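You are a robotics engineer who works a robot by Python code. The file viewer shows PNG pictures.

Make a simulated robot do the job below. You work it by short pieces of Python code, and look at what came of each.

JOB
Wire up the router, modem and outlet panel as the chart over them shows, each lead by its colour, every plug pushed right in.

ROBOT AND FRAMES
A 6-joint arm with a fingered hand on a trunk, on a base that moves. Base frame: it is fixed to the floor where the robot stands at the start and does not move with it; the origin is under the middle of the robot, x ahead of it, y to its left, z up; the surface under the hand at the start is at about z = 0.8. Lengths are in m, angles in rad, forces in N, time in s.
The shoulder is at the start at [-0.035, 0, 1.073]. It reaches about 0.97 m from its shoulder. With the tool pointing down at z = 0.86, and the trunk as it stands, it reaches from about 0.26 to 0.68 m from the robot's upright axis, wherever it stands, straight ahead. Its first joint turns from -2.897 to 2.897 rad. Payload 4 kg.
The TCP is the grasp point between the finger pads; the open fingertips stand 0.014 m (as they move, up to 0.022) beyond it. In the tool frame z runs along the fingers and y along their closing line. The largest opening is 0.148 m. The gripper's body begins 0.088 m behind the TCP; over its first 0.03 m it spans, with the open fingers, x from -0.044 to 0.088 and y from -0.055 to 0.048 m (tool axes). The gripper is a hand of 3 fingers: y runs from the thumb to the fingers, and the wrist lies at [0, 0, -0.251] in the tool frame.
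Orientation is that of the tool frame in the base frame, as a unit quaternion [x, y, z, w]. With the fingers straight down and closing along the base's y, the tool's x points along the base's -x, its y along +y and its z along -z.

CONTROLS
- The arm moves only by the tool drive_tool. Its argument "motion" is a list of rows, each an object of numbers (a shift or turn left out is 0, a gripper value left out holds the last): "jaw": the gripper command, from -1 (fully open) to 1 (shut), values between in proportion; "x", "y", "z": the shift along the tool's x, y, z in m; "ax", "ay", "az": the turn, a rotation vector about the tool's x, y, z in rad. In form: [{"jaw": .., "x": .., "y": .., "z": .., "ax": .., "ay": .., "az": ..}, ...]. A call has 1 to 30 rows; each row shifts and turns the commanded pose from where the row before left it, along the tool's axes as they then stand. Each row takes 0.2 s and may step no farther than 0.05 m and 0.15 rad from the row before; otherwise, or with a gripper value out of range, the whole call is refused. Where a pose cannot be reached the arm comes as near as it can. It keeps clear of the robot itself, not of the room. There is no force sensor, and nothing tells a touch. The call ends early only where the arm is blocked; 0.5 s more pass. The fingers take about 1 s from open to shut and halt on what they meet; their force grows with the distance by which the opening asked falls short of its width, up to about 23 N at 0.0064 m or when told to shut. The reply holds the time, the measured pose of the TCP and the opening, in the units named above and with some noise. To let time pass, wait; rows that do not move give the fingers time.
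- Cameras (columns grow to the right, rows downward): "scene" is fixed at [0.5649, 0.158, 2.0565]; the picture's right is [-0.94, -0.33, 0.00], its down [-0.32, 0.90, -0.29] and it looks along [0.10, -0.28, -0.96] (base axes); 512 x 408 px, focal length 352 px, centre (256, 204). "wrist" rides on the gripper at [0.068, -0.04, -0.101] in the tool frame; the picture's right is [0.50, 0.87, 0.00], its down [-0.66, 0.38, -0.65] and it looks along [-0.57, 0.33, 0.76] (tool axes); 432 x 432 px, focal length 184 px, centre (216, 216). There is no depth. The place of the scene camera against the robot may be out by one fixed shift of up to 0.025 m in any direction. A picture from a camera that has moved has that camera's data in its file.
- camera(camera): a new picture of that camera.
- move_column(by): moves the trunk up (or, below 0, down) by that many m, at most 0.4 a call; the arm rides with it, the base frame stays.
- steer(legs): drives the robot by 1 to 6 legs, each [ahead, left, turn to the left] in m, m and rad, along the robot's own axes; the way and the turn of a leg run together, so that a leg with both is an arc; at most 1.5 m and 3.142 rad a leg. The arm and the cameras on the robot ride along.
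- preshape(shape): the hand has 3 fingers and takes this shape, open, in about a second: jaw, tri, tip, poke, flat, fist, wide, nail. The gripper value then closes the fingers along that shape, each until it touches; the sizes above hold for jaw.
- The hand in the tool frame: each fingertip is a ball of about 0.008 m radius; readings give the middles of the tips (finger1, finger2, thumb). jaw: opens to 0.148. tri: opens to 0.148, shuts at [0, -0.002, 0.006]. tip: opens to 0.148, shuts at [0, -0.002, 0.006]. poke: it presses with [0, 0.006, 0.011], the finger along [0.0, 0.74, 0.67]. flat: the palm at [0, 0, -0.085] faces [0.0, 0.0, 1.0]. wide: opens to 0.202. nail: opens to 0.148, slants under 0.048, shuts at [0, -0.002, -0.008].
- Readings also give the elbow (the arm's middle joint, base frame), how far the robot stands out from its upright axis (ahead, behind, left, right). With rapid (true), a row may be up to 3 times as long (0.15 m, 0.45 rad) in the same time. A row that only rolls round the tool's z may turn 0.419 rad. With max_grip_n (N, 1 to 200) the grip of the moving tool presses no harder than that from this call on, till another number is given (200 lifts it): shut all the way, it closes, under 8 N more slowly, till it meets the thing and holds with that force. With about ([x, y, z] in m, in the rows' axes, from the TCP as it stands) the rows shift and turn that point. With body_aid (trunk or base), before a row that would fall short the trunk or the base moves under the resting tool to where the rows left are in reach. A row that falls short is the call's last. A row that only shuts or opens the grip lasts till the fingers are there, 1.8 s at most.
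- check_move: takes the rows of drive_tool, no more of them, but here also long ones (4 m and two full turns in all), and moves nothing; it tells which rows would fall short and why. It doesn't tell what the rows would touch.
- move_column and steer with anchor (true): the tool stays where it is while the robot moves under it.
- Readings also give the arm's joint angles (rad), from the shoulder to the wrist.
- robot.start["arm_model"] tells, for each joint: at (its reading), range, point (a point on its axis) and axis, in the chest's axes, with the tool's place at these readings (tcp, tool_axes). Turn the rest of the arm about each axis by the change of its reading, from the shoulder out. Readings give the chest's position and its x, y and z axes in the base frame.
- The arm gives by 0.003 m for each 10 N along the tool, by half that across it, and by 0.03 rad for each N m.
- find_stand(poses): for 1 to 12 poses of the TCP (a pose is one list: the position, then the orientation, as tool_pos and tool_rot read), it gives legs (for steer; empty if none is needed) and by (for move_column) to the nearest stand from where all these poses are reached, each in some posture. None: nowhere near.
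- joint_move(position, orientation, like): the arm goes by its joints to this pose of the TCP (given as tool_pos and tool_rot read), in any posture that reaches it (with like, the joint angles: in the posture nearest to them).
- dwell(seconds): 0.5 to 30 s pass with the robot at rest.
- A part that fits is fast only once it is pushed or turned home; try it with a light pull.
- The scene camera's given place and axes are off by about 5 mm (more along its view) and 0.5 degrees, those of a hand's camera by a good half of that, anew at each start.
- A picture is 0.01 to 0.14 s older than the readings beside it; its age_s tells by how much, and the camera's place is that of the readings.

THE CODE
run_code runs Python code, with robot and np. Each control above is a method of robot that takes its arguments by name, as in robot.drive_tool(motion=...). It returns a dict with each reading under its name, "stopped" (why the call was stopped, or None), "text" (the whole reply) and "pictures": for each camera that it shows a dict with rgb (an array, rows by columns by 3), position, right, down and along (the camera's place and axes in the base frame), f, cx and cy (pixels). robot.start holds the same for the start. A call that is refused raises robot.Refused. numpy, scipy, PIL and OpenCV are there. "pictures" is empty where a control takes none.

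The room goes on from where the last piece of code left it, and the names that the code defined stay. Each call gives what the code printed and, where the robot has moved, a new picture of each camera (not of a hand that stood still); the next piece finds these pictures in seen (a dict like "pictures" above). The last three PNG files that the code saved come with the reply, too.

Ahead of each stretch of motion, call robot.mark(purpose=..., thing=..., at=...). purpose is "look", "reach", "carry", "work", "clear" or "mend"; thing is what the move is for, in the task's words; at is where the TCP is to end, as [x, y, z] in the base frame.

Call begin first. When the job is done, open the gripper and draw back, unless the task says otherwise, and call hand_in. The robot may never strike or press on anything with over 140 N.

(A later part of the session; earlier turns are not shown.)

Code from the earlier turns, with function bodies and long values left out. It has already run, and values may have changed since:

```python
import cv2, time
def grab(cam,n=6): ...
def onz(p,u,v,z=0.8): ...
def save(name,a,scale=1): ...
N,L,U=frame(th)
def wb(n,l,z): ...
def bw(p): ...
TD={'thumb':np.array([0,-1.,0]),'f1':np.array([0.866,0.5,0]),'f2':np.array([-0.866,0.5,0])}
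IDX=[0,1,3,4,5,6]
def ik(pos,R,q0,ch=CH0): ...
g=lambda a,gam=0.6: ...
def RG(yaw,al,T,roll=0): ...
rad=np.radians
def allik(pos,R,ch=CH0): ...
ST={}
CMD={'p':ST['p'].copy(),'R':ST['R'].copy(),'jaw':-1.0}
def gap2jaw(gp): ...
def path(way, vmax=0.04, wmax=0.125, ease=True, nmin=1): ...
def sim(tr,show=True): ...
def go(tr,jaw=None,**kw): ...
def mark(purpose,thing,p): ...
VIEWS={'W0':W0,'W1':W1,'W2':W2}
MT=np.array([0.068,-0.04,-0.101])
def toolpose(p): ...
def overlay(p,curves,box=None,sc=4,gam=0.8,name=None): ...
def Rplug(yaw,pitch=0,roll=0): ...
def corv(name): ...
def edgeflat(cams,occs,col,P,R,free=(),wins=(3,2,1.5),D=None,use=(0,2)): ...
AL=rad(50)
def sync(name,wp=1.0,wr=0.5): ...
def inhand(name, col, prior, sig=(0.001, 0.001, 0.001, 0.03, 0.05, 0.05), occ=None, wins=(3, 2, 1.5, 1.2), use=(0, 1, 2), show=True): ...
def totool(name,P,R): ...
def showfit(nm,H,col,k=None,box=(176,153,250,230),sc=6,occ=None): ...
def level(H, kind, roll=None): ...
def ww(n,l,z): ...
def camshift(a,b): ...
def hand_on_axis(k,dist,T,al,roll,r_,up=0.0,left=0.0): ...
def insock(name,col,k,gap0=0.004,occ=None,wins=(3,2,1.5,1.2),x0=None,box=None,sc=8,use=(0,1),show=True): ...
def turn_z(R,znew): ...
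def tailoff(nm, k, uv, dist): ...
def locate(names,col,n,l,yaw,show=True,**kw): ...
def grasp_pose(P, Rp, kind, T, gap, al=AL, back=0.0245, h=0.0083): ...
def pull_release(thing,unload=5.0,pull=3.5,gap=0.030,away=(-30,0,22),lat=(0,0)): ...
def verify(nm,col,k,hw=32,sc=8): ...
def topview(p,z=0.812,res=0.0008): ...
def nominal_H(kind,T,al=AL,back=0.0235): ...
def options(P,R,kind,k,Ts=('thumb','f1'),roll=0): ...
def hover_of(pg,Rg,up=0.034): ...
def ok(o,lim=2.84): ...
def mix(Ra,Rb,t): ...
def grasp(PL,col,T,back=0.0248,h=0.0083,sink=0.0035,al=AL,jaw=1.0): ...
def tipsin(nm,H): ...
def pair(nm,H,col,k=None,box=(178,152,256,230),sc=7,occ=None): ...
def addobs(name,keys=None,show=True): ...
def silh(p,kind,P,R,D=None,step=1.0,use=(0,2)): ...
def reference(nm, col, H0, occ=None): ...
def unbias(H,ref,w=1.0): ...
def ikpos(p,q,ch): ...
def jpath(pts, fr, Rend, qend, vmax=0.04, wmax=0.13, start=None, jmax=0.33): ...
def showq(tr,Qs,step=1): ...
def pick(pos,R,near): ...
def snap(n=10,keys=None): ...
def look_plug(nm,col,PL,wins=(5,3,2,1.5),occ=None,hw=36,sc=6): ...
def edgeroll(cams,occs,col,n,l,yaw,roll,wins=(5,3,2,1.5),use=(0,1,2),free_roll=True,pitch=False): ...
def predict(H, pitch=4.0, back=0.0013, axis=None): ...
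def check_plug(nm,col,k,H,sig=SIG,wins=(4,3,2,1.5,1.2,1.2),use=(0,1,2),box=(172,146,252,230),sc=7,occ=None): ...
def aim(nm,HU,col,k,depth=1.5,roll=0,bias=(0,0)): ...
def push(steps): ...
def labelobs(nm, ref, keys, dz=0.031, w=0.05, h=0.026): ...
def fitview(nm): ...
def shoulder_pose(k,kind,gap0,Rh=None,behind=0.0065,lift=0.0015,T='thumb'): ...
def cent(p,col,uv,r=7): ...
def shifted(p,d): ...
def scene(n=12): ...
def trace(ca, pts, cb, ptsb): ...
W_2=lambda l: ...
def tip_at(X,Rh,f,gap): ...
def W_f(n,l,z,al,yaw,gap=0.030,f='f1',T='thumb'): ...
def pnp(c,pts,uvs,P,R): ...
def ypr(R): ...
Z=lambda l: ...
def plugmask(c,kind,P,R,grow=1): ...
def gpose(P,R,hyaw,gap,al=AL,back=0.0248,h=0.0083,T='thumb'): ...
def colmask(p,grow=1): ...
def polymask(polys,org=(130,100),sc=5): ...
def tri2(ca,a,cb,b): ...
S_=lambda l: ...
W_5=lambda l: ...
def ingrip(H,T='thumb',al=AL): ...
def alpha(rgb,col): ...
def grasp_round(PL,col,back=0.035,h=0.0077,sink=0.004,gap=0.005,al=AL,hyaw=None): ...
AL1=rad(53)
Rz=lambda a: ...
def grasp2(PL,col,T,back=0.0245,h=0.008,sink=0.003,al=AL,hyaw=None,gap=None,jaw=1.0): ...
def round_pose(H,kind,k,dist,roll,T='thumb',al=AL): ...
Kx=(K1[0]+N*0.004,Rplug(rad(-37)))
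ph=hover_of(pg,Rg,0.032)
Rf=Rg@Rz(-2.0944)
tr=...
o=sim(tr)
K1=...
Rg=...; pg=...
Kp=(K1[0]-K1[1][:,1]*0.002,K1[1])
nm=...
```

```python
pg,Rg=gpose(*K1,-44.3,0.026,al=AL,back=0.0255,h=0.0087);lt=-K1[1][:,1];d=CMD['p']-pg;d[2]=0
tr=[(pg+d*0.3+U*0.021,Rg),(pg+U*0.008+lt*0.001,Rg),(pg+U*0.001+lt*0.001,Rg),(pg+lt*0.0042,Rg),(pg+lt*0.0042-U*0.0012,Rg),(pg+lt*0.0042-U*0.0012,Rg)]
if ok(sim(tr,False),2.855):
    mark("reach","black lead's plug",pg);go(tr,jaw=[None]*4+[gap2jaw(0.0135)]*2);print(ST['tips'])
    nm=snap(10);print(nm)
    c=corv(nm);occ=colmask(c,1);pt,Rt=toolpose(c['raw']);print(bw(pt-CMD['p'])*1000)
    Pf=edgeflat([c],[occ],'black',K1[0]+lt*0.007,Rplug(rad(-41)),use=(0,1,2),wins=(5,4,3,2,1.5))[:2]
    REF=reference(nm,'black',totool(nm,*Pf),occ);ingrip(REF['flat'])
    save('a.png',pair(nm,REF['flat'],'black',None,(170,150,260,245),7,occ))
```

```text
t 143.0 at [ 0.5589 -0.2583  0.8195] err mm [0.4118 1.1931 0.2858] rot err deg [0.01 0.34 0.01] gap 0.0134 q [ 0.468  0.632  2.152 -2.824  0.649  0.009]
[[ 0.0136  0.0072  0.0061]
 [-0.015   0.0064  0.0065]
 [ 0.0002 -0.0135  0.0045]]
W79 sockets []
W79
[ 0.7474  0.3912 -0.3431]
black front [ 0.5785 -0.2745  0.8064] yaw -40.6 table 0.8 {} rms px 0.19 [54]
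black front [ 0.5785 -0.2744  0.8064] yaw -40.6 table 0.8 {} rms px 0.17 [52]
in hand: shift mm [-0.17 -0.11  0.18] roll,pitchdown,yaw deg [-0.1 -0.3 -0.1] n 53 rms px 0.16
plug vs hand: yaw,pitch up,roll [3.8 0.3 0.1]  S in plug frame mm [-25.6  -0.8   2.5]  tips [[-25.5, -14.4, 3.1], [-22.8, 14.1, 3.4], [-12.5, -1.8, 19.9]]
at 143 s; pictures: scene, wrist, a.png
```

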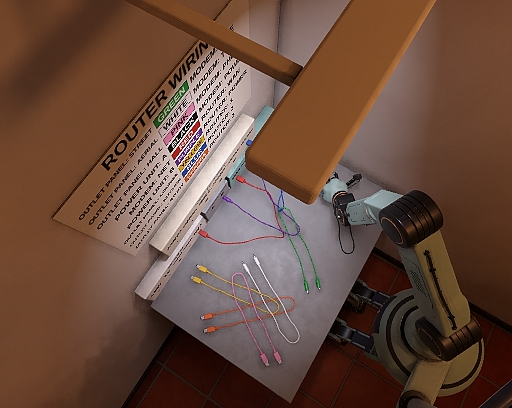

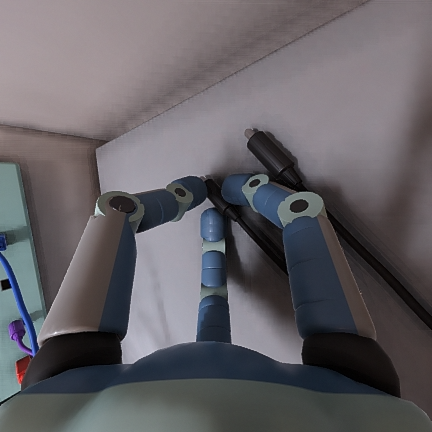

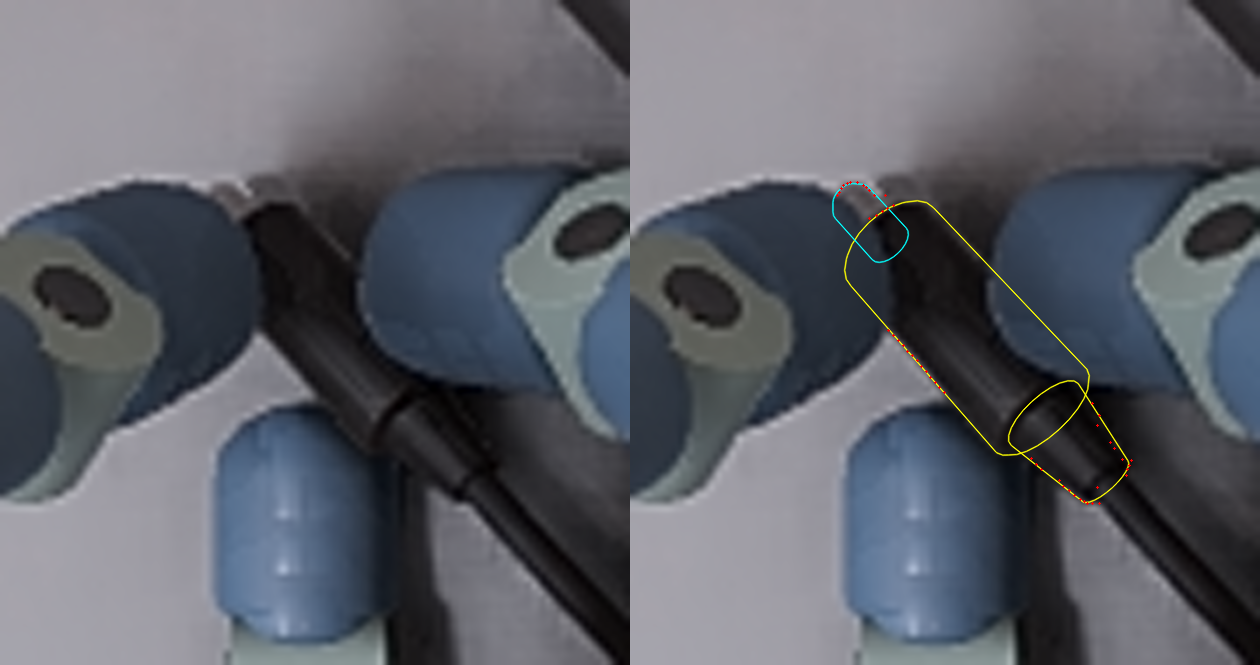

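```python
H=REF['flat'];p0=CMD['p'].copy()
pi_,Ri=round_pose(H,'dc','A',0.015,-20)
mark("carry","black lead's plug to power unit socket A",pi_)
go([(p0-U*0.0028,CMD['R']),(p0+U*0.004,CMD['R']),(p0+U*0.022,CMD['R']),(p0+U*0.04,CMD['R'])]);print(ST['tips'])
nm=snap(10);c=corv(nm);occ=colmask(c,1)
H=inhand(nm,'black',H,sig=(0.002,0.002,0.002,0.01,0.2,0.1),occ=occ,wins=(5,4,3,2,1.5,1.2));ingrip(H)
save('a.png',pair(nm,H,'black',None,(170,150,260,245),7,occ))
```

```text
t 144.5 at [ 0.5585 -0.2571  0.8597] err mm [0.0465 2.3405 0.4858] rot err deg [0.01 0.34 0.01] gap 0.0145 q [ 0.475  0.52   2.178 -2.794  0.567 -0.037]
[[ 0.0131  0.0083  0.0062]
 [-0.0127  0.0078  0.0064]
 [-0.0003 -0.0146  0.0063]]
W80 sockets ['1', '3']
in hand: shift mm [ 0.52  0.38 -1.1 ] roll,pitchdown,yaw deg [-0.  -3.1 -1.4] n 80 rms px 0.15
plug vs hand: yaw,pitch up,roll [2.4 3.4 0.1]  S in plug frame mm [-25.8  -1.3   3.9]  tips [[-26.1, -14.4, 3.6], [-24.6, 11.3, 3.8], [-9.8, -1.6, 20.2]]
at 145 s; pictures: scene, wrist, a.png
```

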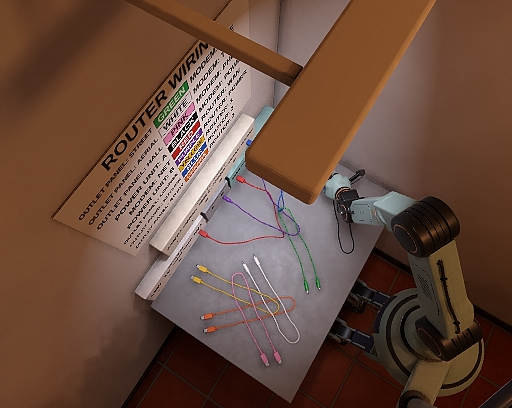

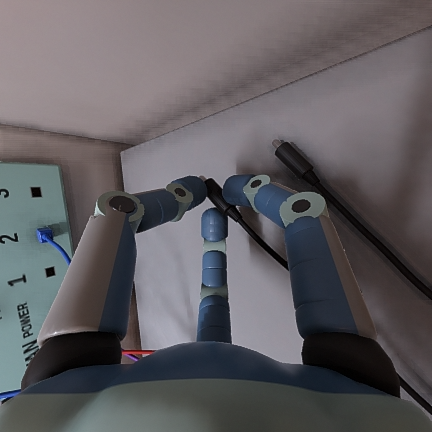

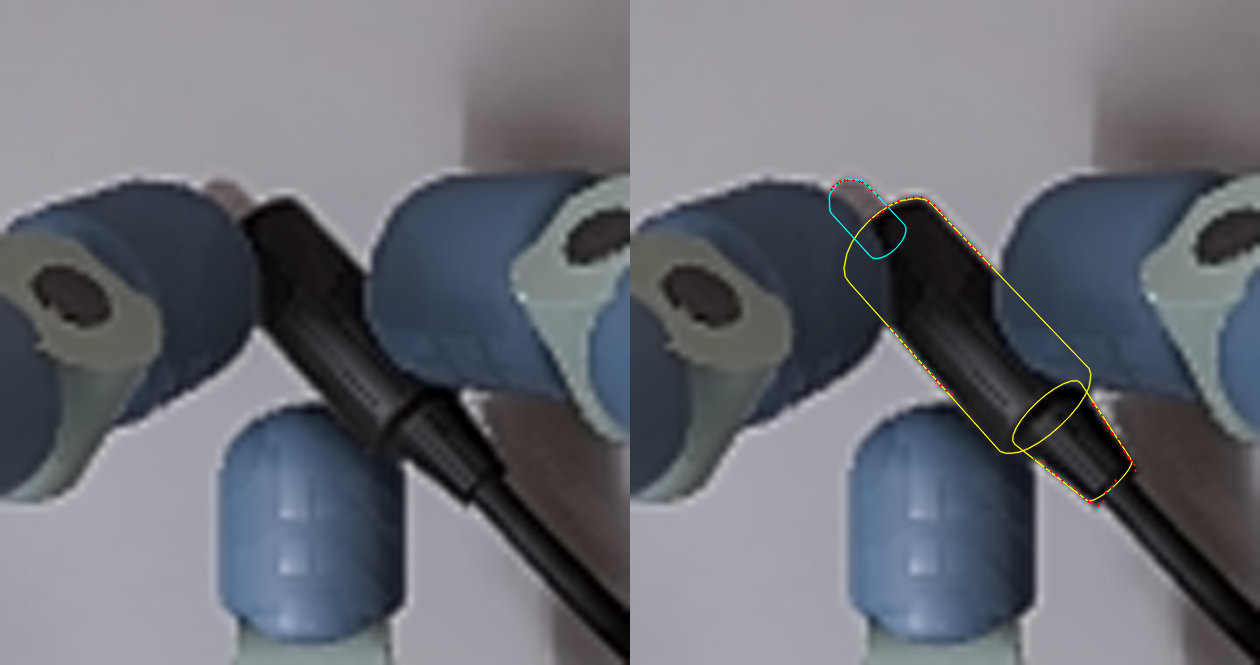

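```python
pi_,Ri=round_pose(H,'dc','A',0.017,-20);print(bw(pi_))
R0=CMD['R'];p0=CMD['p']
way=[(wb(0.558,-0.215,0.915),mix(R0,Ri,0.15)),(wb(0.585,-0.02,0.955),mix(R0,Ri,0.6)),(pi_+ww(-60,-8,8),mix(R0,Ri,0.97)),(pi_,Ri)]
tr=path(way,vmax=0.04);o=sim(tr,False)
if ok(o,2.855):
    go(tr[:7]);print(ST['tips'])
    v=grab('wrist',3);held=v['rgb'][195:205,214:224].mean()<60;print('held',held)
    if held:
        go(tr[7:]);print(ST['tips'])
        nm=snap(12);print(nm)
        H,HU=check_plug(nm,'black','A',H,sig=(0.002,0.002,0.002,0.01,0.2,0.1),wins=(6,5,4,3,2,1.5,1.2));ingrip(HU)
    sc=scene(8);save('b.png',g(topview(sc,0.806),0.8),1)
```

```text
[0.7648 0.0946 0.9384]
t 146.6 at [ 0.5801 -0.0288  0.9559] err mm [-0.081   2.4137  1.1583] rot err deg [-0.33  0.19  0.14] gap 0.0133 q [-0.031  0.187  2.358 -2.255  0.574 -0.698]
[[ 0.013   0.0074  0.006 ]
 [-0.0116  0.0069  0.0056]
 [-0.0003 -0.0146  0.0063]]
held True
t 150.2 at [0.7649 0.0975 0.9384] err mm [ 0.1135  2.9408 -0.0274] rot err deg [ 0.22  0.07 -0.05] gap 0.0147 q [-0.197  0.534  1.73  -1.796  0.438 -1.445]
[[ 0.0121  0.0064  0.0051]
 [-0.0135  0.0075  0.0047]
 [ 0.0003 -0.0132  0.005 ]]
W81 sockets ['A']
W81
in hand: shift mm [ 3.36 -1.87  1.52] roll,pitchdown,yaw deg [-0.  -0.4 -5.5] n 12 rms px 0.24
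W81 tip-socket mm (in,left,up) [-12.67  -2.6    2.46] yaw,pitch up,roll deg [ -5.    1.8 -19.4]
plug vs hand: yaw,pitch up,roll [-3.1  3.4  0.6]  S in plug frame mm [-29.4  -0.4   2.6]  tips [[-28.0, -12.5, 4.5], [-30.4, 13.0, 3.8], [-15.2, 0.1, 18.7]]
at 151 s; pictures: scene, wrist, a.png, b.png
```

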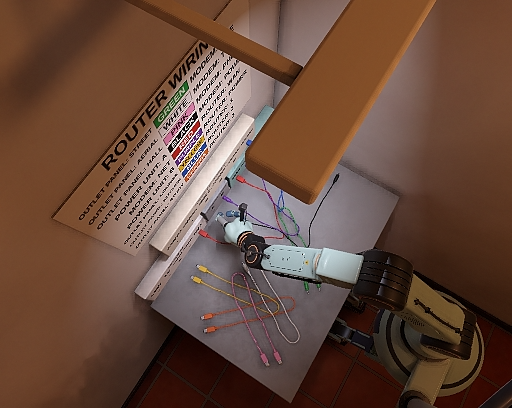

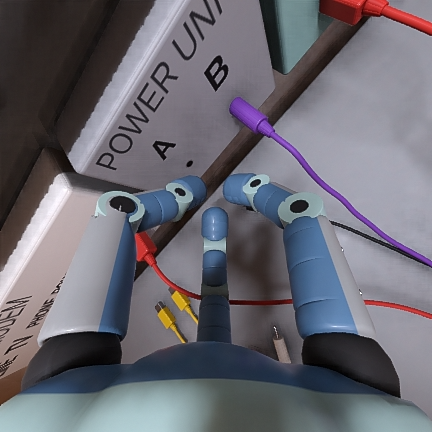

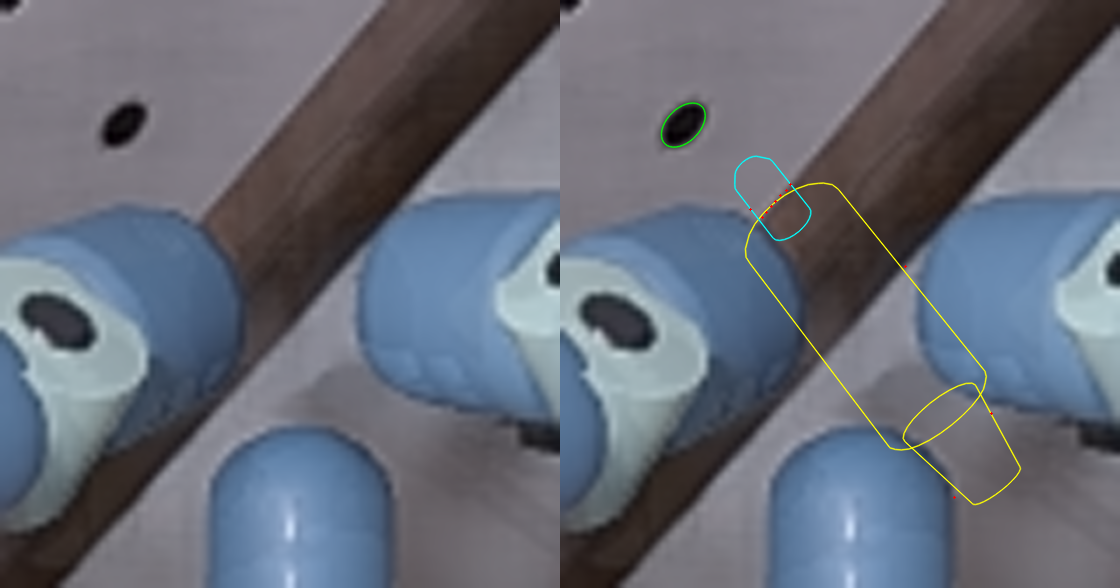

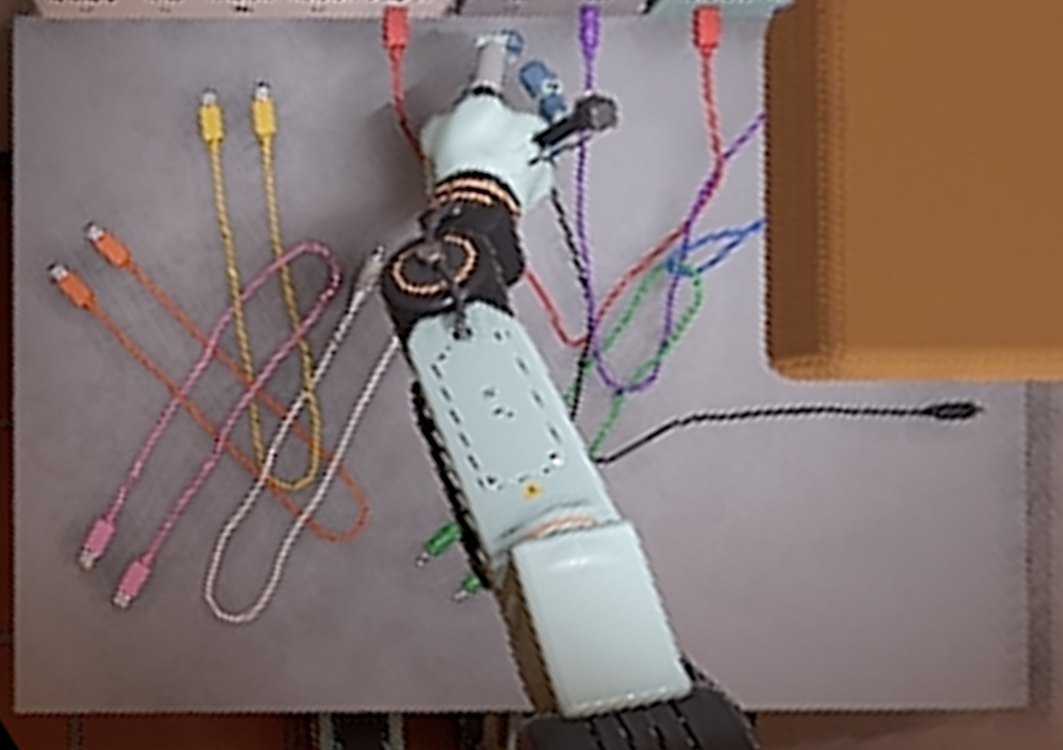

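```python
ims=[]
for k in VIEWS:
    v=VIEWS[k]
    if 'tips' not in v or not k[1:].isdigit() or int(k[1:])>34: continue
    t=v['tips']
    if np.hypot(*t[0][:2])<0.02:
        print(k,bw(v['cmd'][0]).round(4),(t*1000).round(1).tolist())
        a=overlay(v,[],(180,155,260,235),3,gam=0.7);cv2.putText(a,k,(4,18),0,0.6,(255,255,0),2);ims.append(a)
while len(ims)%6: ims.append(ims[0]*0)
save('a.png',np.vstack([np.hstack(ims[i:i+6]) for i in range(0,len(ims),6)]))
```

```text
W5 [ 0.7596 -0.0658  0.8176] [[11.1, 5.3, 4.6], [-11.6, 4.7, 4.6], [0.1, -8.2, 3.7]]
W6 [ 0.7426 -0.0568  0.8596] [[10.7, 2.1, 4.2], [-9.9, 3.3, 4.2], [-0.8, -3.2, 1.3]]
W7 [0.7614 0.0401 0.9361] [[10.7, 2.1, 4.2], [-9.9, 3.3, 4.2], [-0.8, -3.2, 1.3]]
W8 [0.7797 0.0397 0.9368] [[10.7, 2.1, 4.2], [-9.9, 3.3, 4.2], [-0.8, -3.2, 1.3]]
W9 [0.7861 0.0386 0.9362] [[10.7, 2.1, 4.2], [-9.9, 3.3, 4.2], [-0.8, -3.2, 1.3]]
W10 [0.7944 0.0387 0.9365] [[10.5, 3.7, 4.4], [-10.3, 3.8, 4.9], [0.5, -2.1, 0.8]]
W11 [0.7956 0.0401 0.9347] [[10.5, 3.7, 4.4], [-10.3, 3.8, 4.9], [0.5, -2.1, 0.8]]
W12 [0.7736 0.0382 0.9335] [[16.8, 10.8, 6.1], [-15.9, 9.8, 6.1], [0.0, -20.7, 5.7]]
W13 [0.7861 0.0384 0.9323] [[13.1, 6.9, 5.9], [-13.1, 7.2, 5.9], [-0.6, -14.6, 5.4]]
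W14 [0.7852 0.0387 0.9331] [[10.3, 4.7, 4.1], [-10.5, 3.0, 3.7], [0.0, -0.8, 2.0]]
W15 [0.7967 0.0398 0.9309] [[9.0, 4.9, 3.5], [-9.4, 0.0, 3.3], [-1.2, 0.8, 0.6]]
W17 [0.783  0.0364 0.9246] [[7.3, 3.0, 6.4], [-9.9, 8.1, 6.1], [0.0, -3.7, 4.3]]
W18 [0.783  0.0384 0.9318] [[9.1, 2.2, 6.4], [-8.9, 8.1, 5.2], [-0.4, -4.3, 4.6]]
W19 [0.7755 0.0383 0.9311] [[7.3, 1.5, 6.2], [-10.4, 6.6, 6.5], [-0.4, -4.3, 4.6]]
W21 [ 0.7173 -0.0581  0.8195] [[16.1, 7.8, 5.1], [-16.9, 10.3, 6.4], [0.5, -18.8, 6.3]]
W22 [ 0.716  -0.0572  0.8157] [[9.4, 4.6, 7.0], [-10.5, 5.7, 5.5], [-0.1, -7.3, 5.8]]
W23 [ 0.716  -0.0572  0.8157] [[9.2, 4.7, 6.1], [-10.4, 4.6, 5.4], [0.4, -7.1, 3.6]]
W24 [ 0.716  -0.0642  0.8557] [[6.9, 1.5, 5.2], [-7.2, 2.8, 4.7], [-0.2, -4.3, 3.5]]
W25 [ 0.758  -0.1002  0.9334] [[7.7, 1.3, 5.3], [-8.0, 3.7, 5.1], [0.4, -1.8, 3.5]]
W26 [ 0.7708 -0.0998  0.9331] [[6.7, 1.5, 4.3], [-8.0, 3.7, 5.1], [0.4, -1.8, 3.5]]
W27 [ 0.7747 -0.0997  0.9333] [[6.7, 1.5, 4.3], [-8.0, 3.7, 5.1], [0.4, -1.8, 3.5]]
W28 [ 0.7848 -0.1002  0.9319] [[7.3, 3.0, 5.2], [-6.2, 5.3, 4.6], [0.2, -0.1, 2.5]]
W29 [ 0.7848 -0.1002  0.9349] [[7.3, 3.0, 5.2], [-6.2, 5.3, 4.6], [0.2, -0.1, 2.5]]
W32 [ 0.6182 -0.1751  0.818 ] [[13.2, 6.0, 6.1], [-16.1, 7.4, 6.0], [-0.5, -12.7, 5.7]]
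W33 [0.7652 0.1746 0.9359] [[11.5, 5.5, 5.6], [-14.1, 5.9, 3.8], [0.1, -1.9, 3.2]]
W34 [0.7792 0.1748 0.9365] [[11.5, 5.5, 5.6], [-14.1, 5.9, 3.8], [-0.1, -3.3, 3.5]]
at 151 s; pictures: a.png
```

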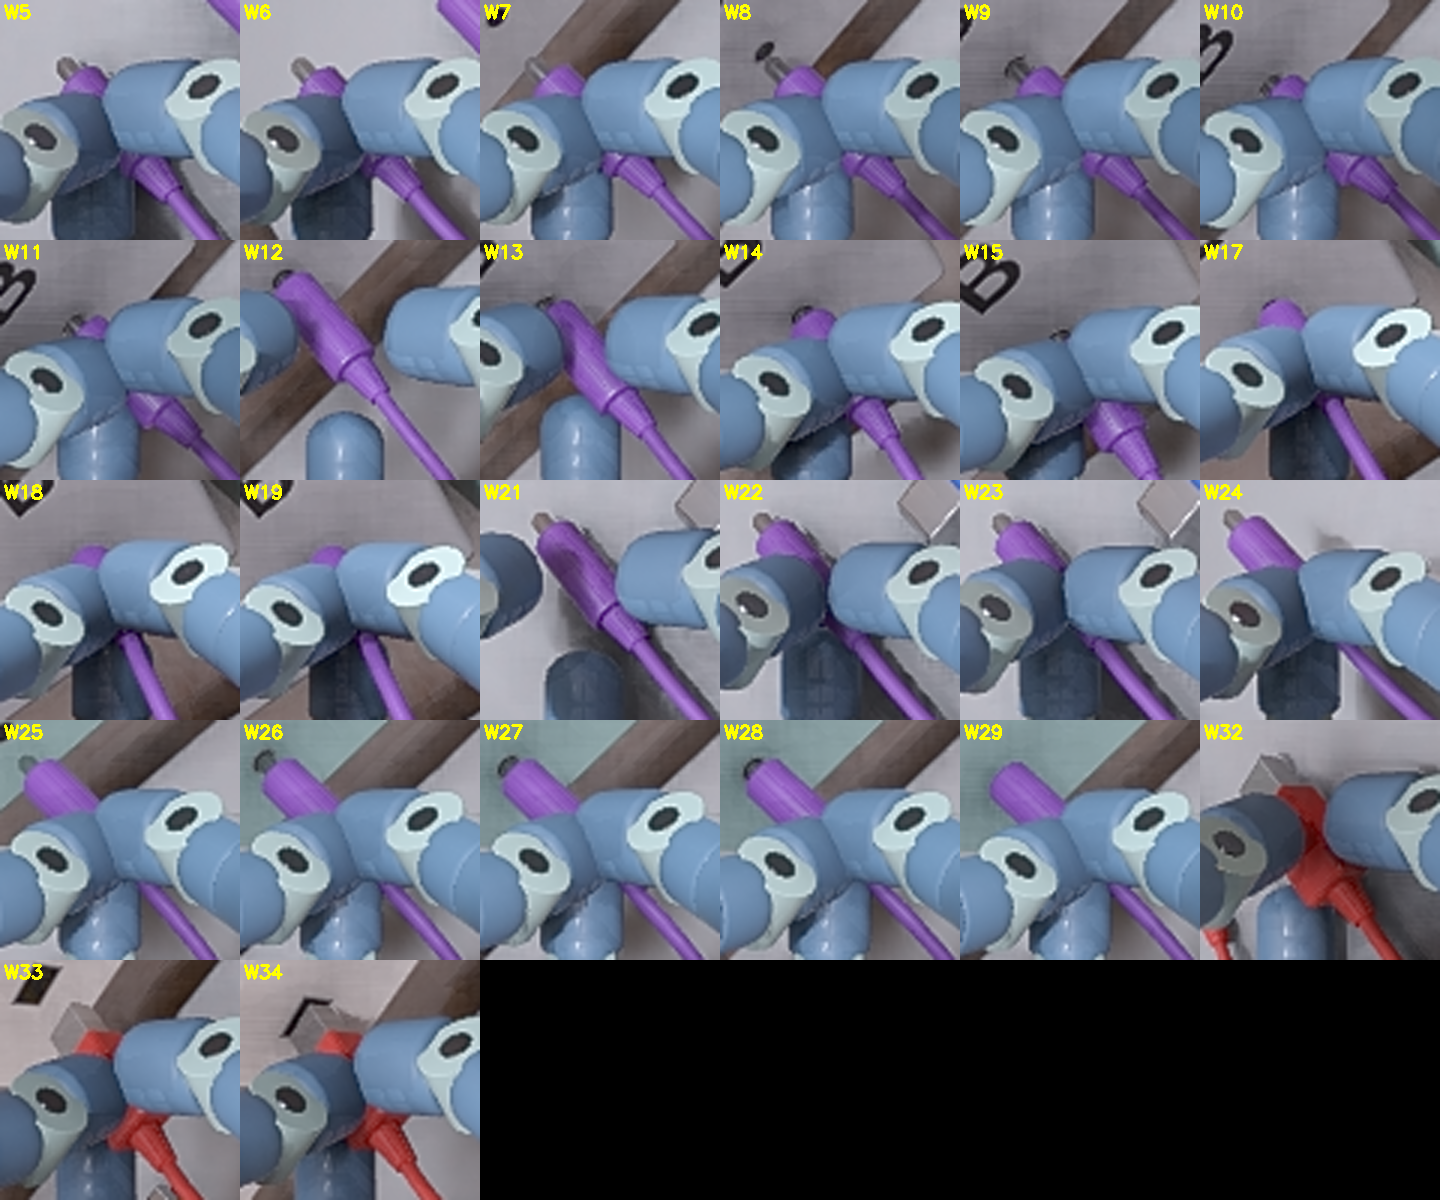

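```python
c=corv('W81')
for uv in ((249,209),(335,222),(380,238),(420,258)): print(bw(onz(c,*uv,0.804)))
save('a.png',np.hstack([overlay(c,[],(215,170,355,260),6,gam=0.7)]))
save('b.png',overlay(sc,[],(205,180,305,260),10))
Kx=(wb(0.755,0.062,0.8064),Rplug(rad(22)))
pg,Rg=gpose(*Kx,22,0.024,back=0.0245,h=0.0084);ph=hover_of(pg,Rg,0.04)
print(bw(pg),[q[IDX].round(2).tolist() for q in allik(ph,Rg,ST['ch'])])
for ro in (5,10,15,20):
    p_,R_=round_pose(nominal_H('dc','thumb'),'dc','A',0.0,ro);print(ro,[q[IDX].round(2).tolist() for q in allik(p_,R_,ST['ch'])])
```

```text
[0.7846 0.0966 0.804 ]
[0.7031 0.0368 0.804 ]
[0.6642 0.02   0.804 ]
[0.631  0.0112 0.804 ]
[0.7341 0.0535 0.8197] [[0.21, 0.63, 1.85, -1.03, -0.54, -2.55], [0.21, 0.63, 1.85, 2.11, 0.54, 0.59]]
5 [[-0.03, 0.53, 1.74, -0.21, -0.17, -2.86]]
10 [[0.0, 0.53, 1.74, -0.59, -0.21, -2.44], [0.0, 0.53, 1.74, 2.56, 0.21, 0.71]]
15 [[0.03, 0.54, 1.74, -0.81, -0.27, -2.16], [0.03, 0.54, 1.74, 2.33, 0.27, 0.98]]
20 [[0.06, 0.55, 1.73, -0.94, -0.34, -1.99], [0.06, 0.55, 1.73, 2.2, 0.34, 1.15]]
at 151 s; pictures: a.png, b.png
```

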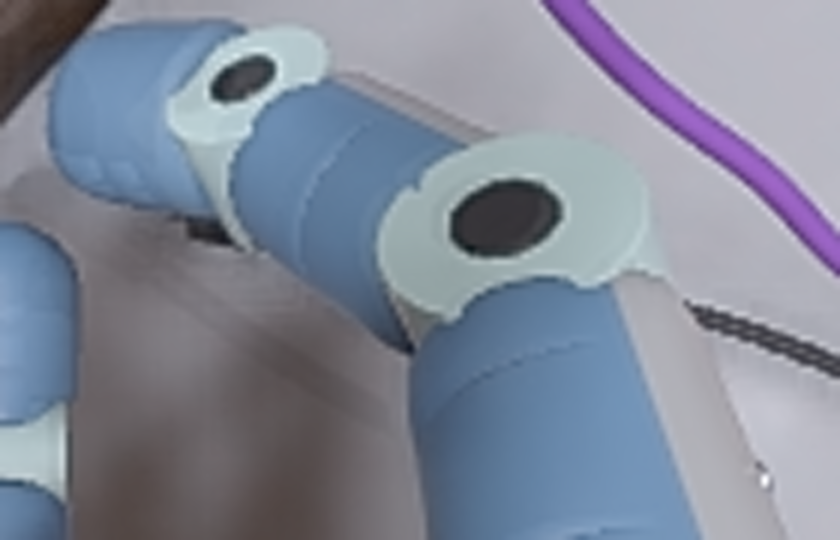

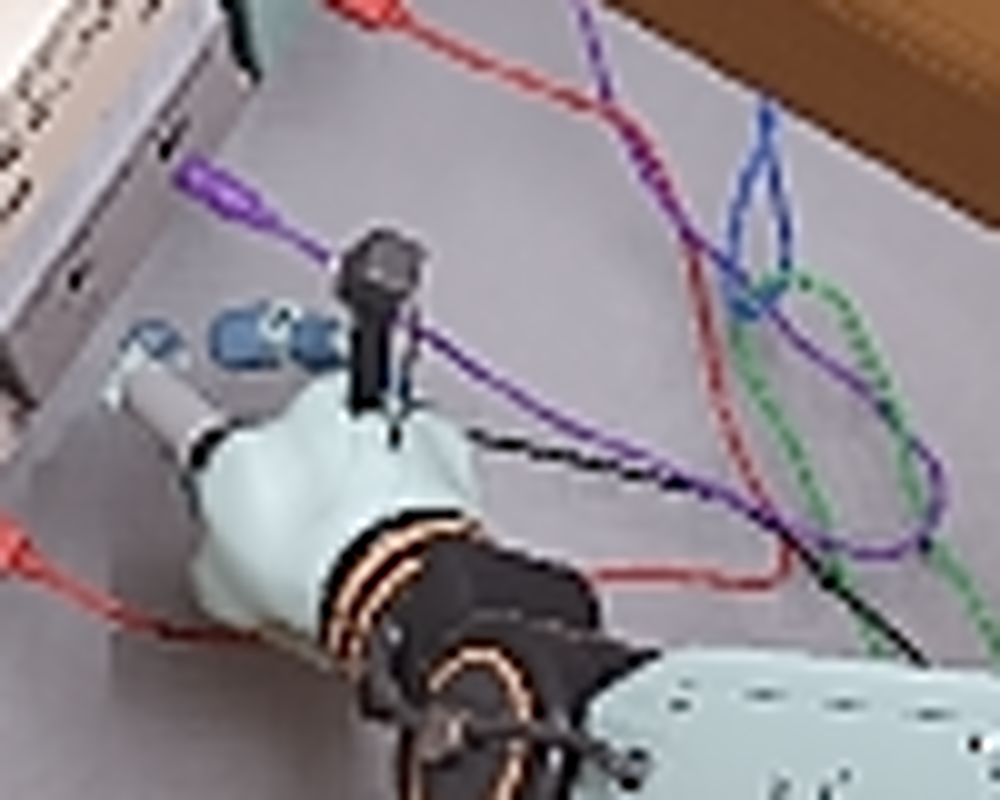

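```python
Rh_=RG(rad(15),rad(48),'thumb');ph=wb(0.752,0.088,0.868)
qe=pick(ph,Rh_,np.array([0,0,0,0,-0.7,-0.4,-2.7]))
tr,Qs=jpath([wb(0.755,0.098,0.905),ph],[0.55,1.0],Rh_,qe)
showq(tr,Qs)
for p,R in tr: print('f1 joint',bw(p+R@(TD['f1']*0.052+[0,0,-0.033])).round(3),'thumb joint',bw(p+R@(TD['thumb']*0.052+[0,0,-0.033])).round(3),'cam',bw(p+R@MT).round(3))
```

```text
[-0.18  0.53  1.72 -1.7   0.36 -1.56] [0.763 0.096 0.933] wrist [0.59 0.15 1.1 ] z [ 0.7  -0.21 -0.68]
[-0.13  0.52  1.71 -1.49  0.21 -1.79] [0.759 0.098 0.922] wrist [0.59 0.13 1.11] z [ 0.67 -0.11 -0.74]
[-0.07  0.53  1.72 -1.26  0.05 -2.04] [0.756 0.098 0.909] wrist [0.59 0.1  1.1 ] z [ 0.65  0.01 -0.76]
[-0.01  0.56  1.75 -1.   -0.14 -2.34] [0.753 0.096 0.89 ] wrist [0.59 0.06 1.08] z [ 0.66  0.13 -0.74]
[ 0.03  0.6   1.79 -0.8  -0.29 -2.56] [0.752 0.091 0.875] wrist [0.58 0.05 1.05] z [ 0.7   0.18 -0.69]
[ 0.04  0.62  1.81 -0.71 -0.35 -2.66] [0.752 0.088 0.868] wrist [0.57 0.04 1.04] z [ 0.72  0.19 -0.67]
f1 joint [0.721 0.055 0.952] thumb joint [0.776 0.115 0.99 ] cam [0.721 0.062 1.05 ]
f1 joint [0.722 0.052 0.94 ] thumb joint [0.776 0.113 0.98 ] cam [0.727 0.052 1.038]
f1 joint [0.722 0.048 0.923] thumb joint [0.773 0.109 0.967] cam [0.731 0.039 1.02 ]
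f1 joint [0.723 0.043 0.899] thumb joint [0.768 0.101 0.95 ] cam [0.73  0.024 0.995]
f1 joint [0.723 0.036 0.879] thumb joint [0.764 0.094 0.935] cam [0.726 0.014 0.974]
f1 joint [0.723 0.034 0.871] thumb joint [0.762 0.091 0.929] cam [0.723 0.01  0.965]
at 151 s; pictures: none, as the robot has not moved
```

```python
ph=wb(0.752,0.101,0.866);qe=pick(ph,Rh_,np.array([0,0,0,0,-0.7,-0.4,-2.7]))
tr,Qs=jpath([wb(0.755,0.104,0.905),ph],[0.55,1.0],Rh_,qe)
mark("mend","black lead's plug, dropped on the table",wb(0.766,0.08,0.82))
go(tr,jaw=gap2jaw(0.030))
nm=snap(12);print(nm)
save('a.png',overlay(corv(nm),[],(130,100,320,290),5,gam=0.7))
```

```text
t 152.6 at [0.7526 0.1015 0.866 ] err mm [0.6385 0.4881 0.    ] rot err deg [-0.11 -0.01  0.33] gap 0.0306 q [ 0.014  0.62   1.805 -0.663 -0.337 -2.695]
W82 sockets ['MPOWER', 'A']
W82
at 153 s; pictures: scene, wrist, a.png
```

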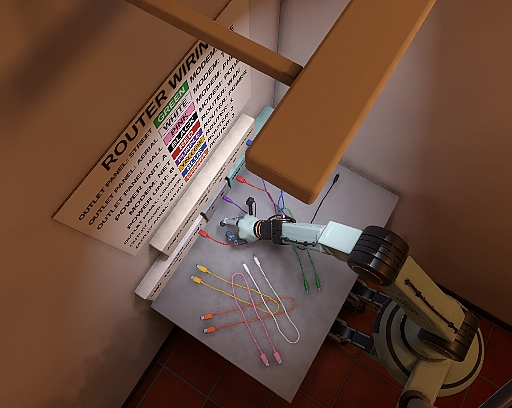

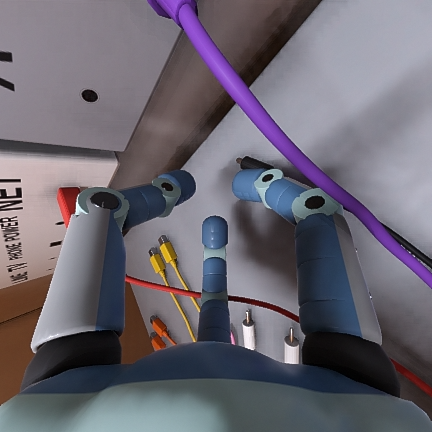

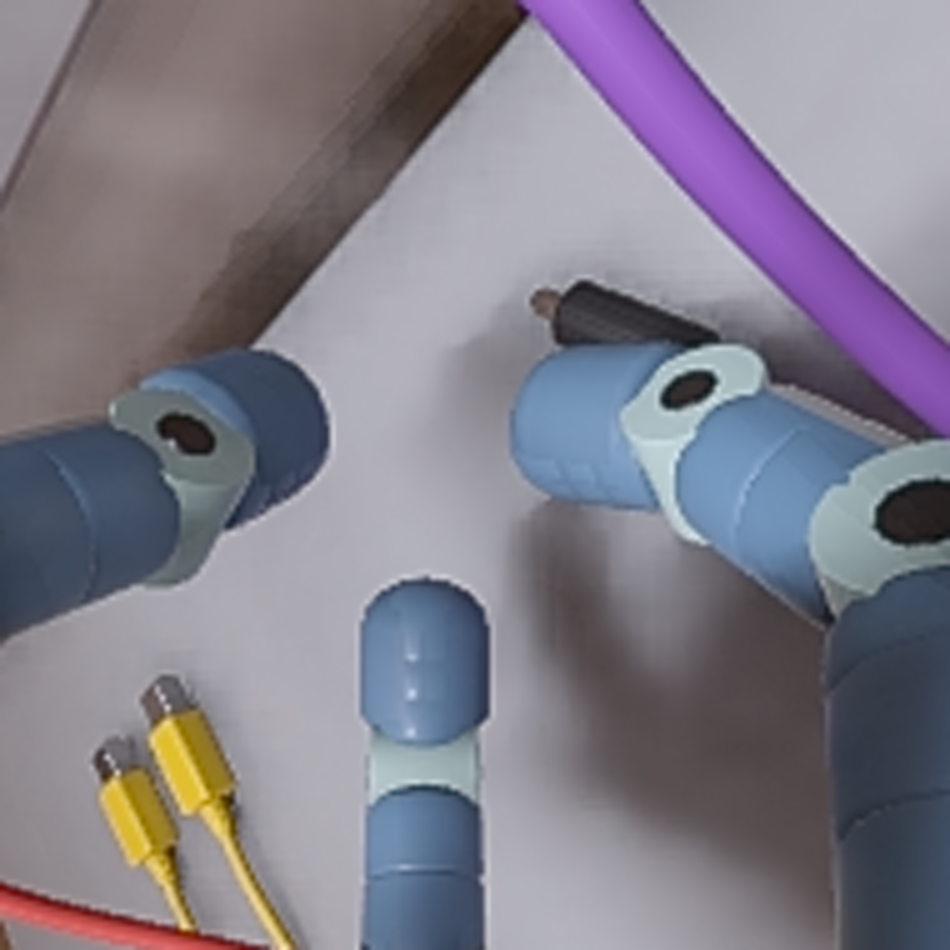

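```python
c=corv(nm);X=bw(onz(c,243,162,0.8064));print(X)
K1=look_plug(nm,'black',(wb(X[0],X[1],0.8064),Rplug(rad(40))),wins=(5,4,3,2,1.5))
for uv in ((392,232),(412,247),(430,262)): print(bw(onz(c,*uv,0.8025)))
c0=corv('W81')
print('purple',trace(c,[(205,45),(235,88),(270,130),(305,168),(345,200),(380,230),(425,270)],c0,[(272,133),(292,150),(310,175),(345,205),(385,235),(430,263)]).round(3))
print('red',trace(c,[(128,280),(160,288),(195,295),(235,298),(270,305),(296,317),(400,368),(428,392)],c0,[(150,260),(165,280),(198,295),(235,300),(290,301),(365,302),(400,308),(431,315)]).round(3))
```

```text
[0.7901 0.0951 0.8064]
black front [0.7887 0.0943 0.8064] yaw 34.9 table 0.8 {} rms px 0.2 [54]
[0.6889 0.0313 0.8025]
[0.677  0.0273 0.8025]
[0.6663 0.0243 0.8025]
purple [[0.768 0.035 0.924 0.129]
 [0.757 0.036 0.92  0.107]
 [0.748 0.036 0.91  0.212]
 [0.736 0.036 0.9   0.098]
 [0.722 0.033 0.886 0.226]
 [0.707 0.031 0.874 0.285]
 [0.685 0.027 0.86  0.31 ]]
red [[0.735 0.168 0.909 0.406]
 [0.72  0.16  0.893 0.4  ]
 [0.704 0.149 0.875 0.265]
 [0.686 0.139 0.848 0.24 ]
 [0.668 0.124 0.829 0.274]
 [0.656 0.107 0.829 0.46 ]
 [0.621 0.062 0.826 0.231]
 [0.615 0.054 0.833 0.33 ]]
at 153 s; pictures: a.png
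```

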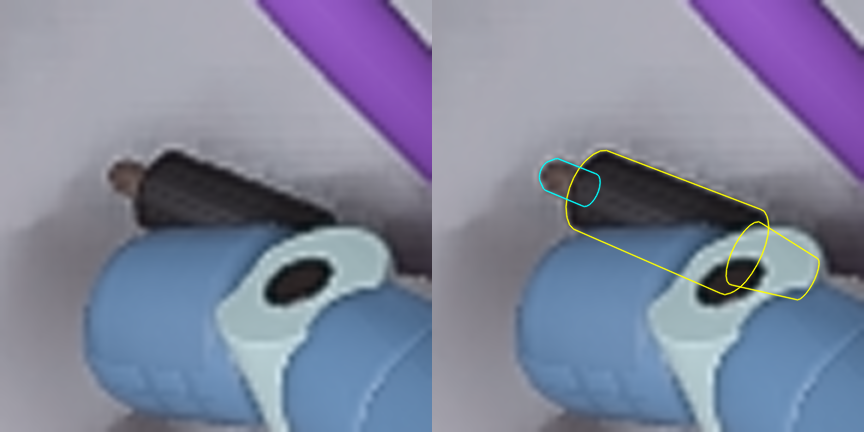

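```python
sync(nm,1.0,0.5)
pg,Rg=gpose(*K1,18,0.030,back=0.0235,h=0.0092);rt=-(Rplug(rad(18))[:,1])
tr=[(CMD['p']*0.55+pg*0.45+L*0.003,mix(CMD['R'],Rg,0.5)),(pg+U*0.012-rt*0.001,Rg),(pg+U*0.001-rt*0.001,Rg),(pg+rt*0.006,Rg),(pg+rt*0.0115,Rg),(pg+rt*0.0085,Rg)]
if ok(sim(tr)):
    mark("reach","black lead's plug",pg+rt*0.007)
    go(tr,jaw=[None]*5+[gap2jaw(0.025)])
    nm=snap(12);print(nm)
    K1=look_plug(nm,'black',(K1[0]+rt*0.012,Rplug(rad(22))),wins=(8,6,4,3,2,1.5))
```

```text
sync mm [ 0.7659 -0.494  -0.0075] deg [-0.13  0.02  0.33]
[[ 0.04  0.68  1.77 -0.69 -0.39 -2.7   0.    0.76  0.1   0.85  0.58  0.04  1.01]
 [ 0.07  0.73  1.72 -0.77 -0.43 -2.66  0.    0.77  0.08  0.83  0.59  0.02  1.  ]
 [ 0.07  0.76  1.71 -0.75 -0.44 -2.68  0.    0.77  0.08  0.82  0.59  0.02  0.98]
 [ 0.08  0.76  1.7  -0.78 -0.44 -2.66  0.    0.77  0.08  0.82  0.59  0.02  0.98]
 [ 0.09  0.77  1.69 -0.8  -0.44 -2.65  0.    0.78  0.07  0.82  0.59  0.01  0.98]
 [ 0.09  0.77  1.7  -0.79 -0.44 -2.66  0.    0.77  0.07  0.82  0.59  0.01  0.98]]
t 154.3 at [0.7735 0.0754 0.8216] err mm [-1.3178  1.6859 -0.0802] rot err deg [ 0.08 -0.06 -0.24] gap 0.0266 q [ 0.082  0.761  1.7   -0.771 -0.445 -2.669]
W83 sockets []
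W83
black front [0.7905 0.0905 0.8064] yaw 32.3 table 0.8 {} rms px 0.17 [53]
at 154 s; pictures: scene, wrist, a.png
```

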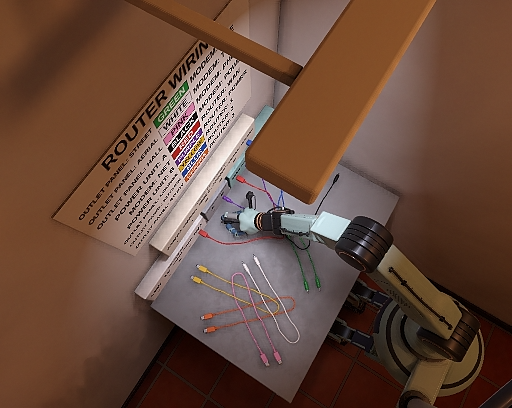

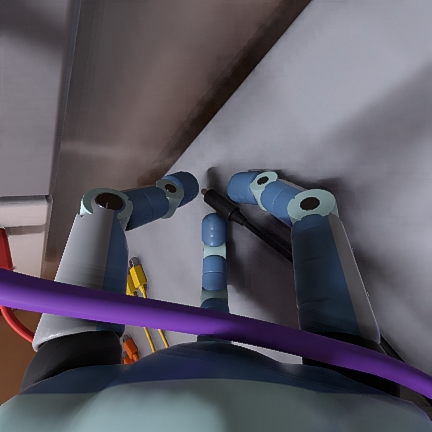

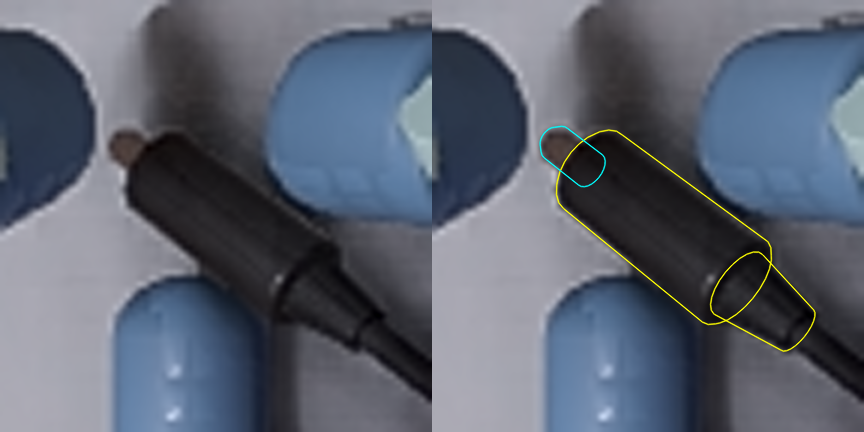

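```python
sync(nm,1.0,0.5)
pg,Rg=gpose(*K1,30.5,0.025,back=0.0245,h=0.0085)
tr=[(0.5*(CMD['p']+pg),mix(CMD['R'],Rg,0.5)),(pg,Rg),(pg,Rg),(pg-U*0.003,Rg),(pg-U*0.003,Rg)]
if ok(sim(tr)):
    mark("reach","black lead's plug",pg)
    go(tr,jaw=[None]*3+[1.0]*2);print(ST['tips'])
    nm=snap(10);print(nm)
    c=corv(nm);occ=colmask(c,1);pt,Rt=toolpose(c['raw']);print(bw(pt-CMD['p'])*1000)
    Pf=edgeflat([c],[occ],'black',*K1,use=(0,1,2),wins=(5,4,3,2,1.5))[:2]
    REF=reference(nm,'black',totool(nm,*Pf),occ);ingrip(REF['flat'])
    save('a.png',pair(nm,REF['flat'],'black',None,(170,150,260,245),7,occ))
```

```text
sync mm [-0.2735  1.8133  0.6652] deg [ 0.06 -0.09 -0.22]
[[ 0.11  0.78  1.67 -1.02 -0.49 -2.53  0.    0.77  0.08  0.82  0.6  -0.    0.98]
 [ 0.14  0.8   1.62 -1.22 -0.55 -2.43  0.    0.77  0.08  0.82  0.61 -0.02  0.98]
 [ 0.14  0.8   1.62 -1.22 -0.55 -2.43  0.    0.77  0.08  0.82  0.61 -0.02  0.98]
 [ 0.14  0.81  1.62 -1.22 -0.55 -2.43  0.    0.77  0.08  0.82  0.61 -0.02  0.98]
 [ 0.14  0.81  1.62 -1.22 -0.55 -2.43  0.    0.77  0.08  0.82  0.61 -0.02  0.98]]
t 155.9 at [0.7719 0.0773 0.8171] err mm [ 0.3735 -1.1793  0.0773] rot err deg [-0.09  0.03 -0.13] gap 0.0091 q [ 0.145  0.803  1.621 -1.215 -0.552 -2.436]
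[[ 0.0127  0.0058  0.0052]
 [-0.0147  0.006   0.005 ]
 [-0.0002 -0.0094  0.0057]]
W84 sockets []
W84
[ 0.1301 -1.8878 -0.3941]
black front [0.7909 0.0898 0.8064] yaw 32.6 table 0.8 {} rms px 0.25 [50]
black front [0.7909 0.0898 0.8064] yaw 32.6 table 0.8 {} rms px 0.23 [48]
in hand: shift mm [ 0.59  0.26 -0.41] roll,pitchdown,yaw deg [-0.3  1.   0.4] n 51 rms px 0.23
plug vs hand: yaw,pitch up,roll [ 2.1 -0.   0.1]  S in plug frame mm [-24.2  -0.7   0.2]  tips [[-23.5, -13.5, 2.5], [-22.8, 13.9, 2.4], [-12.9, -0.9, 13.8]]
at 156 s; pictures: scene, wrist, a.png
```

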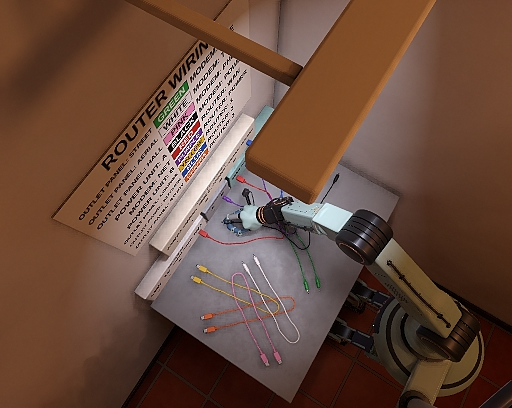

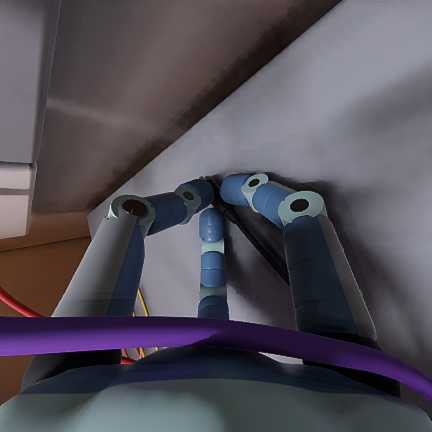

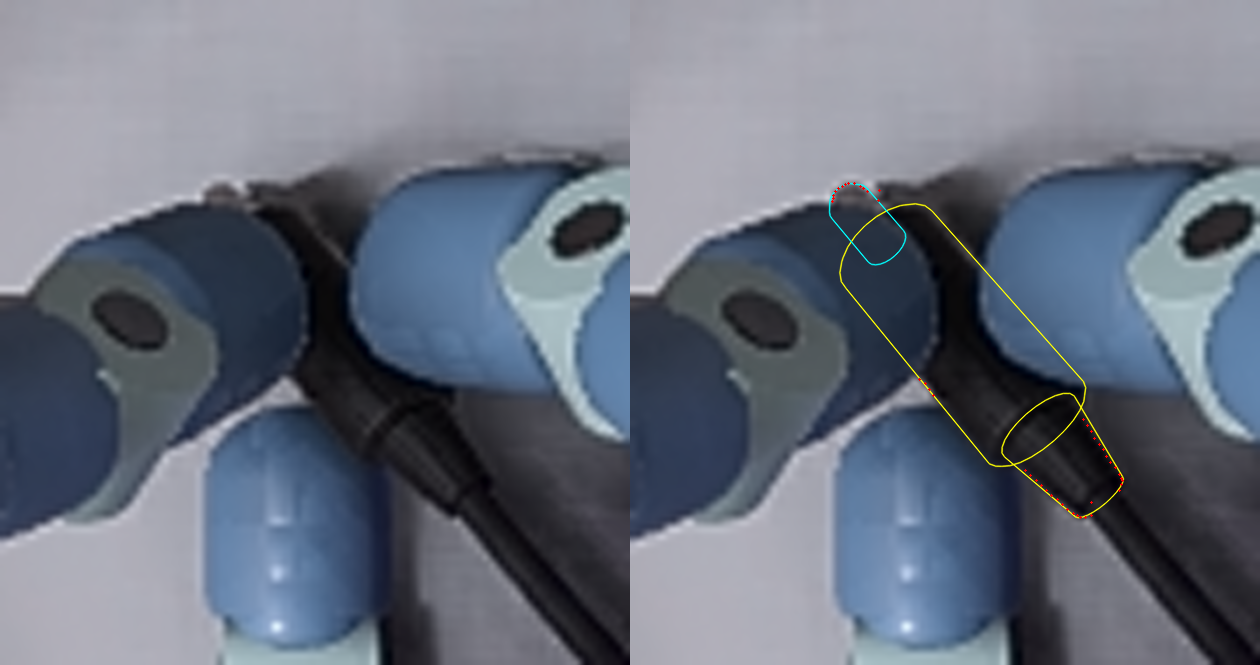

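```python
H=REF['flat'];p0=CMD['p'].copy();R0=CMD['R'].copy();R1=RG(rad(20),AL,'thumb')
pi_,Ri=round_pose(H,'dc','A',0.015,12)
mark("carry","black lead's plug to power unit socket A",pi_)
go([(p0+U*0.005,R0),(p0+U*0.014+L*0.007-N*0.004,mix(R0,R1,0.4)),(p0+U*0.026+L*0.018-N*0.011,R1)],max_grip_n=12);print(ST['tips'])
nm=snap(10);c=corv(nm);occ=colmask(c,1)
H=inhand(nm,'black',H,sig=(0.002,0.002,0.002,0.01,0.2,0.1),occ=occ,wins=(5,4,3,2,1.5,1.2));ingrip(H)
save('a.png',pair(nm,H,'black',None,(170,150,260,245),7,occ))
```

```text
t 157.0 at [0.7605 0.0957 0.8437] err mm [-0.0264 -0.7595  0.6773] rot err deg [-0.09  0.19 -0.13] gap 0.0045 q [ 0.058  0.696  1.759 -0.808 -0.435 -2.644]
[[ 0.008   0.0049  0.0039]
 [-0.0082  0.0056  0.0029]
 [ 0.0004 -0.0039  0.004 ]]
W85 sockets ['A']
in hand: shift mm [1.35 1.96 2.08] roll,pitchdown,yaw deg [ -0.  -10.1  -0.3] n 22 rms px 0.3
plug vs hand: yaw,pitch up,roll [ 1.8 10.1  0.1]  S in plug frame mm [-25.7  -2.7  -0.9]  tips [[-24.6, -10.7, 2.8], [-25.3, 5.5, 3.0], [-17.6, -3.3, 8.3]]
at 157 s; pictures: scene, wrist, a.png
```

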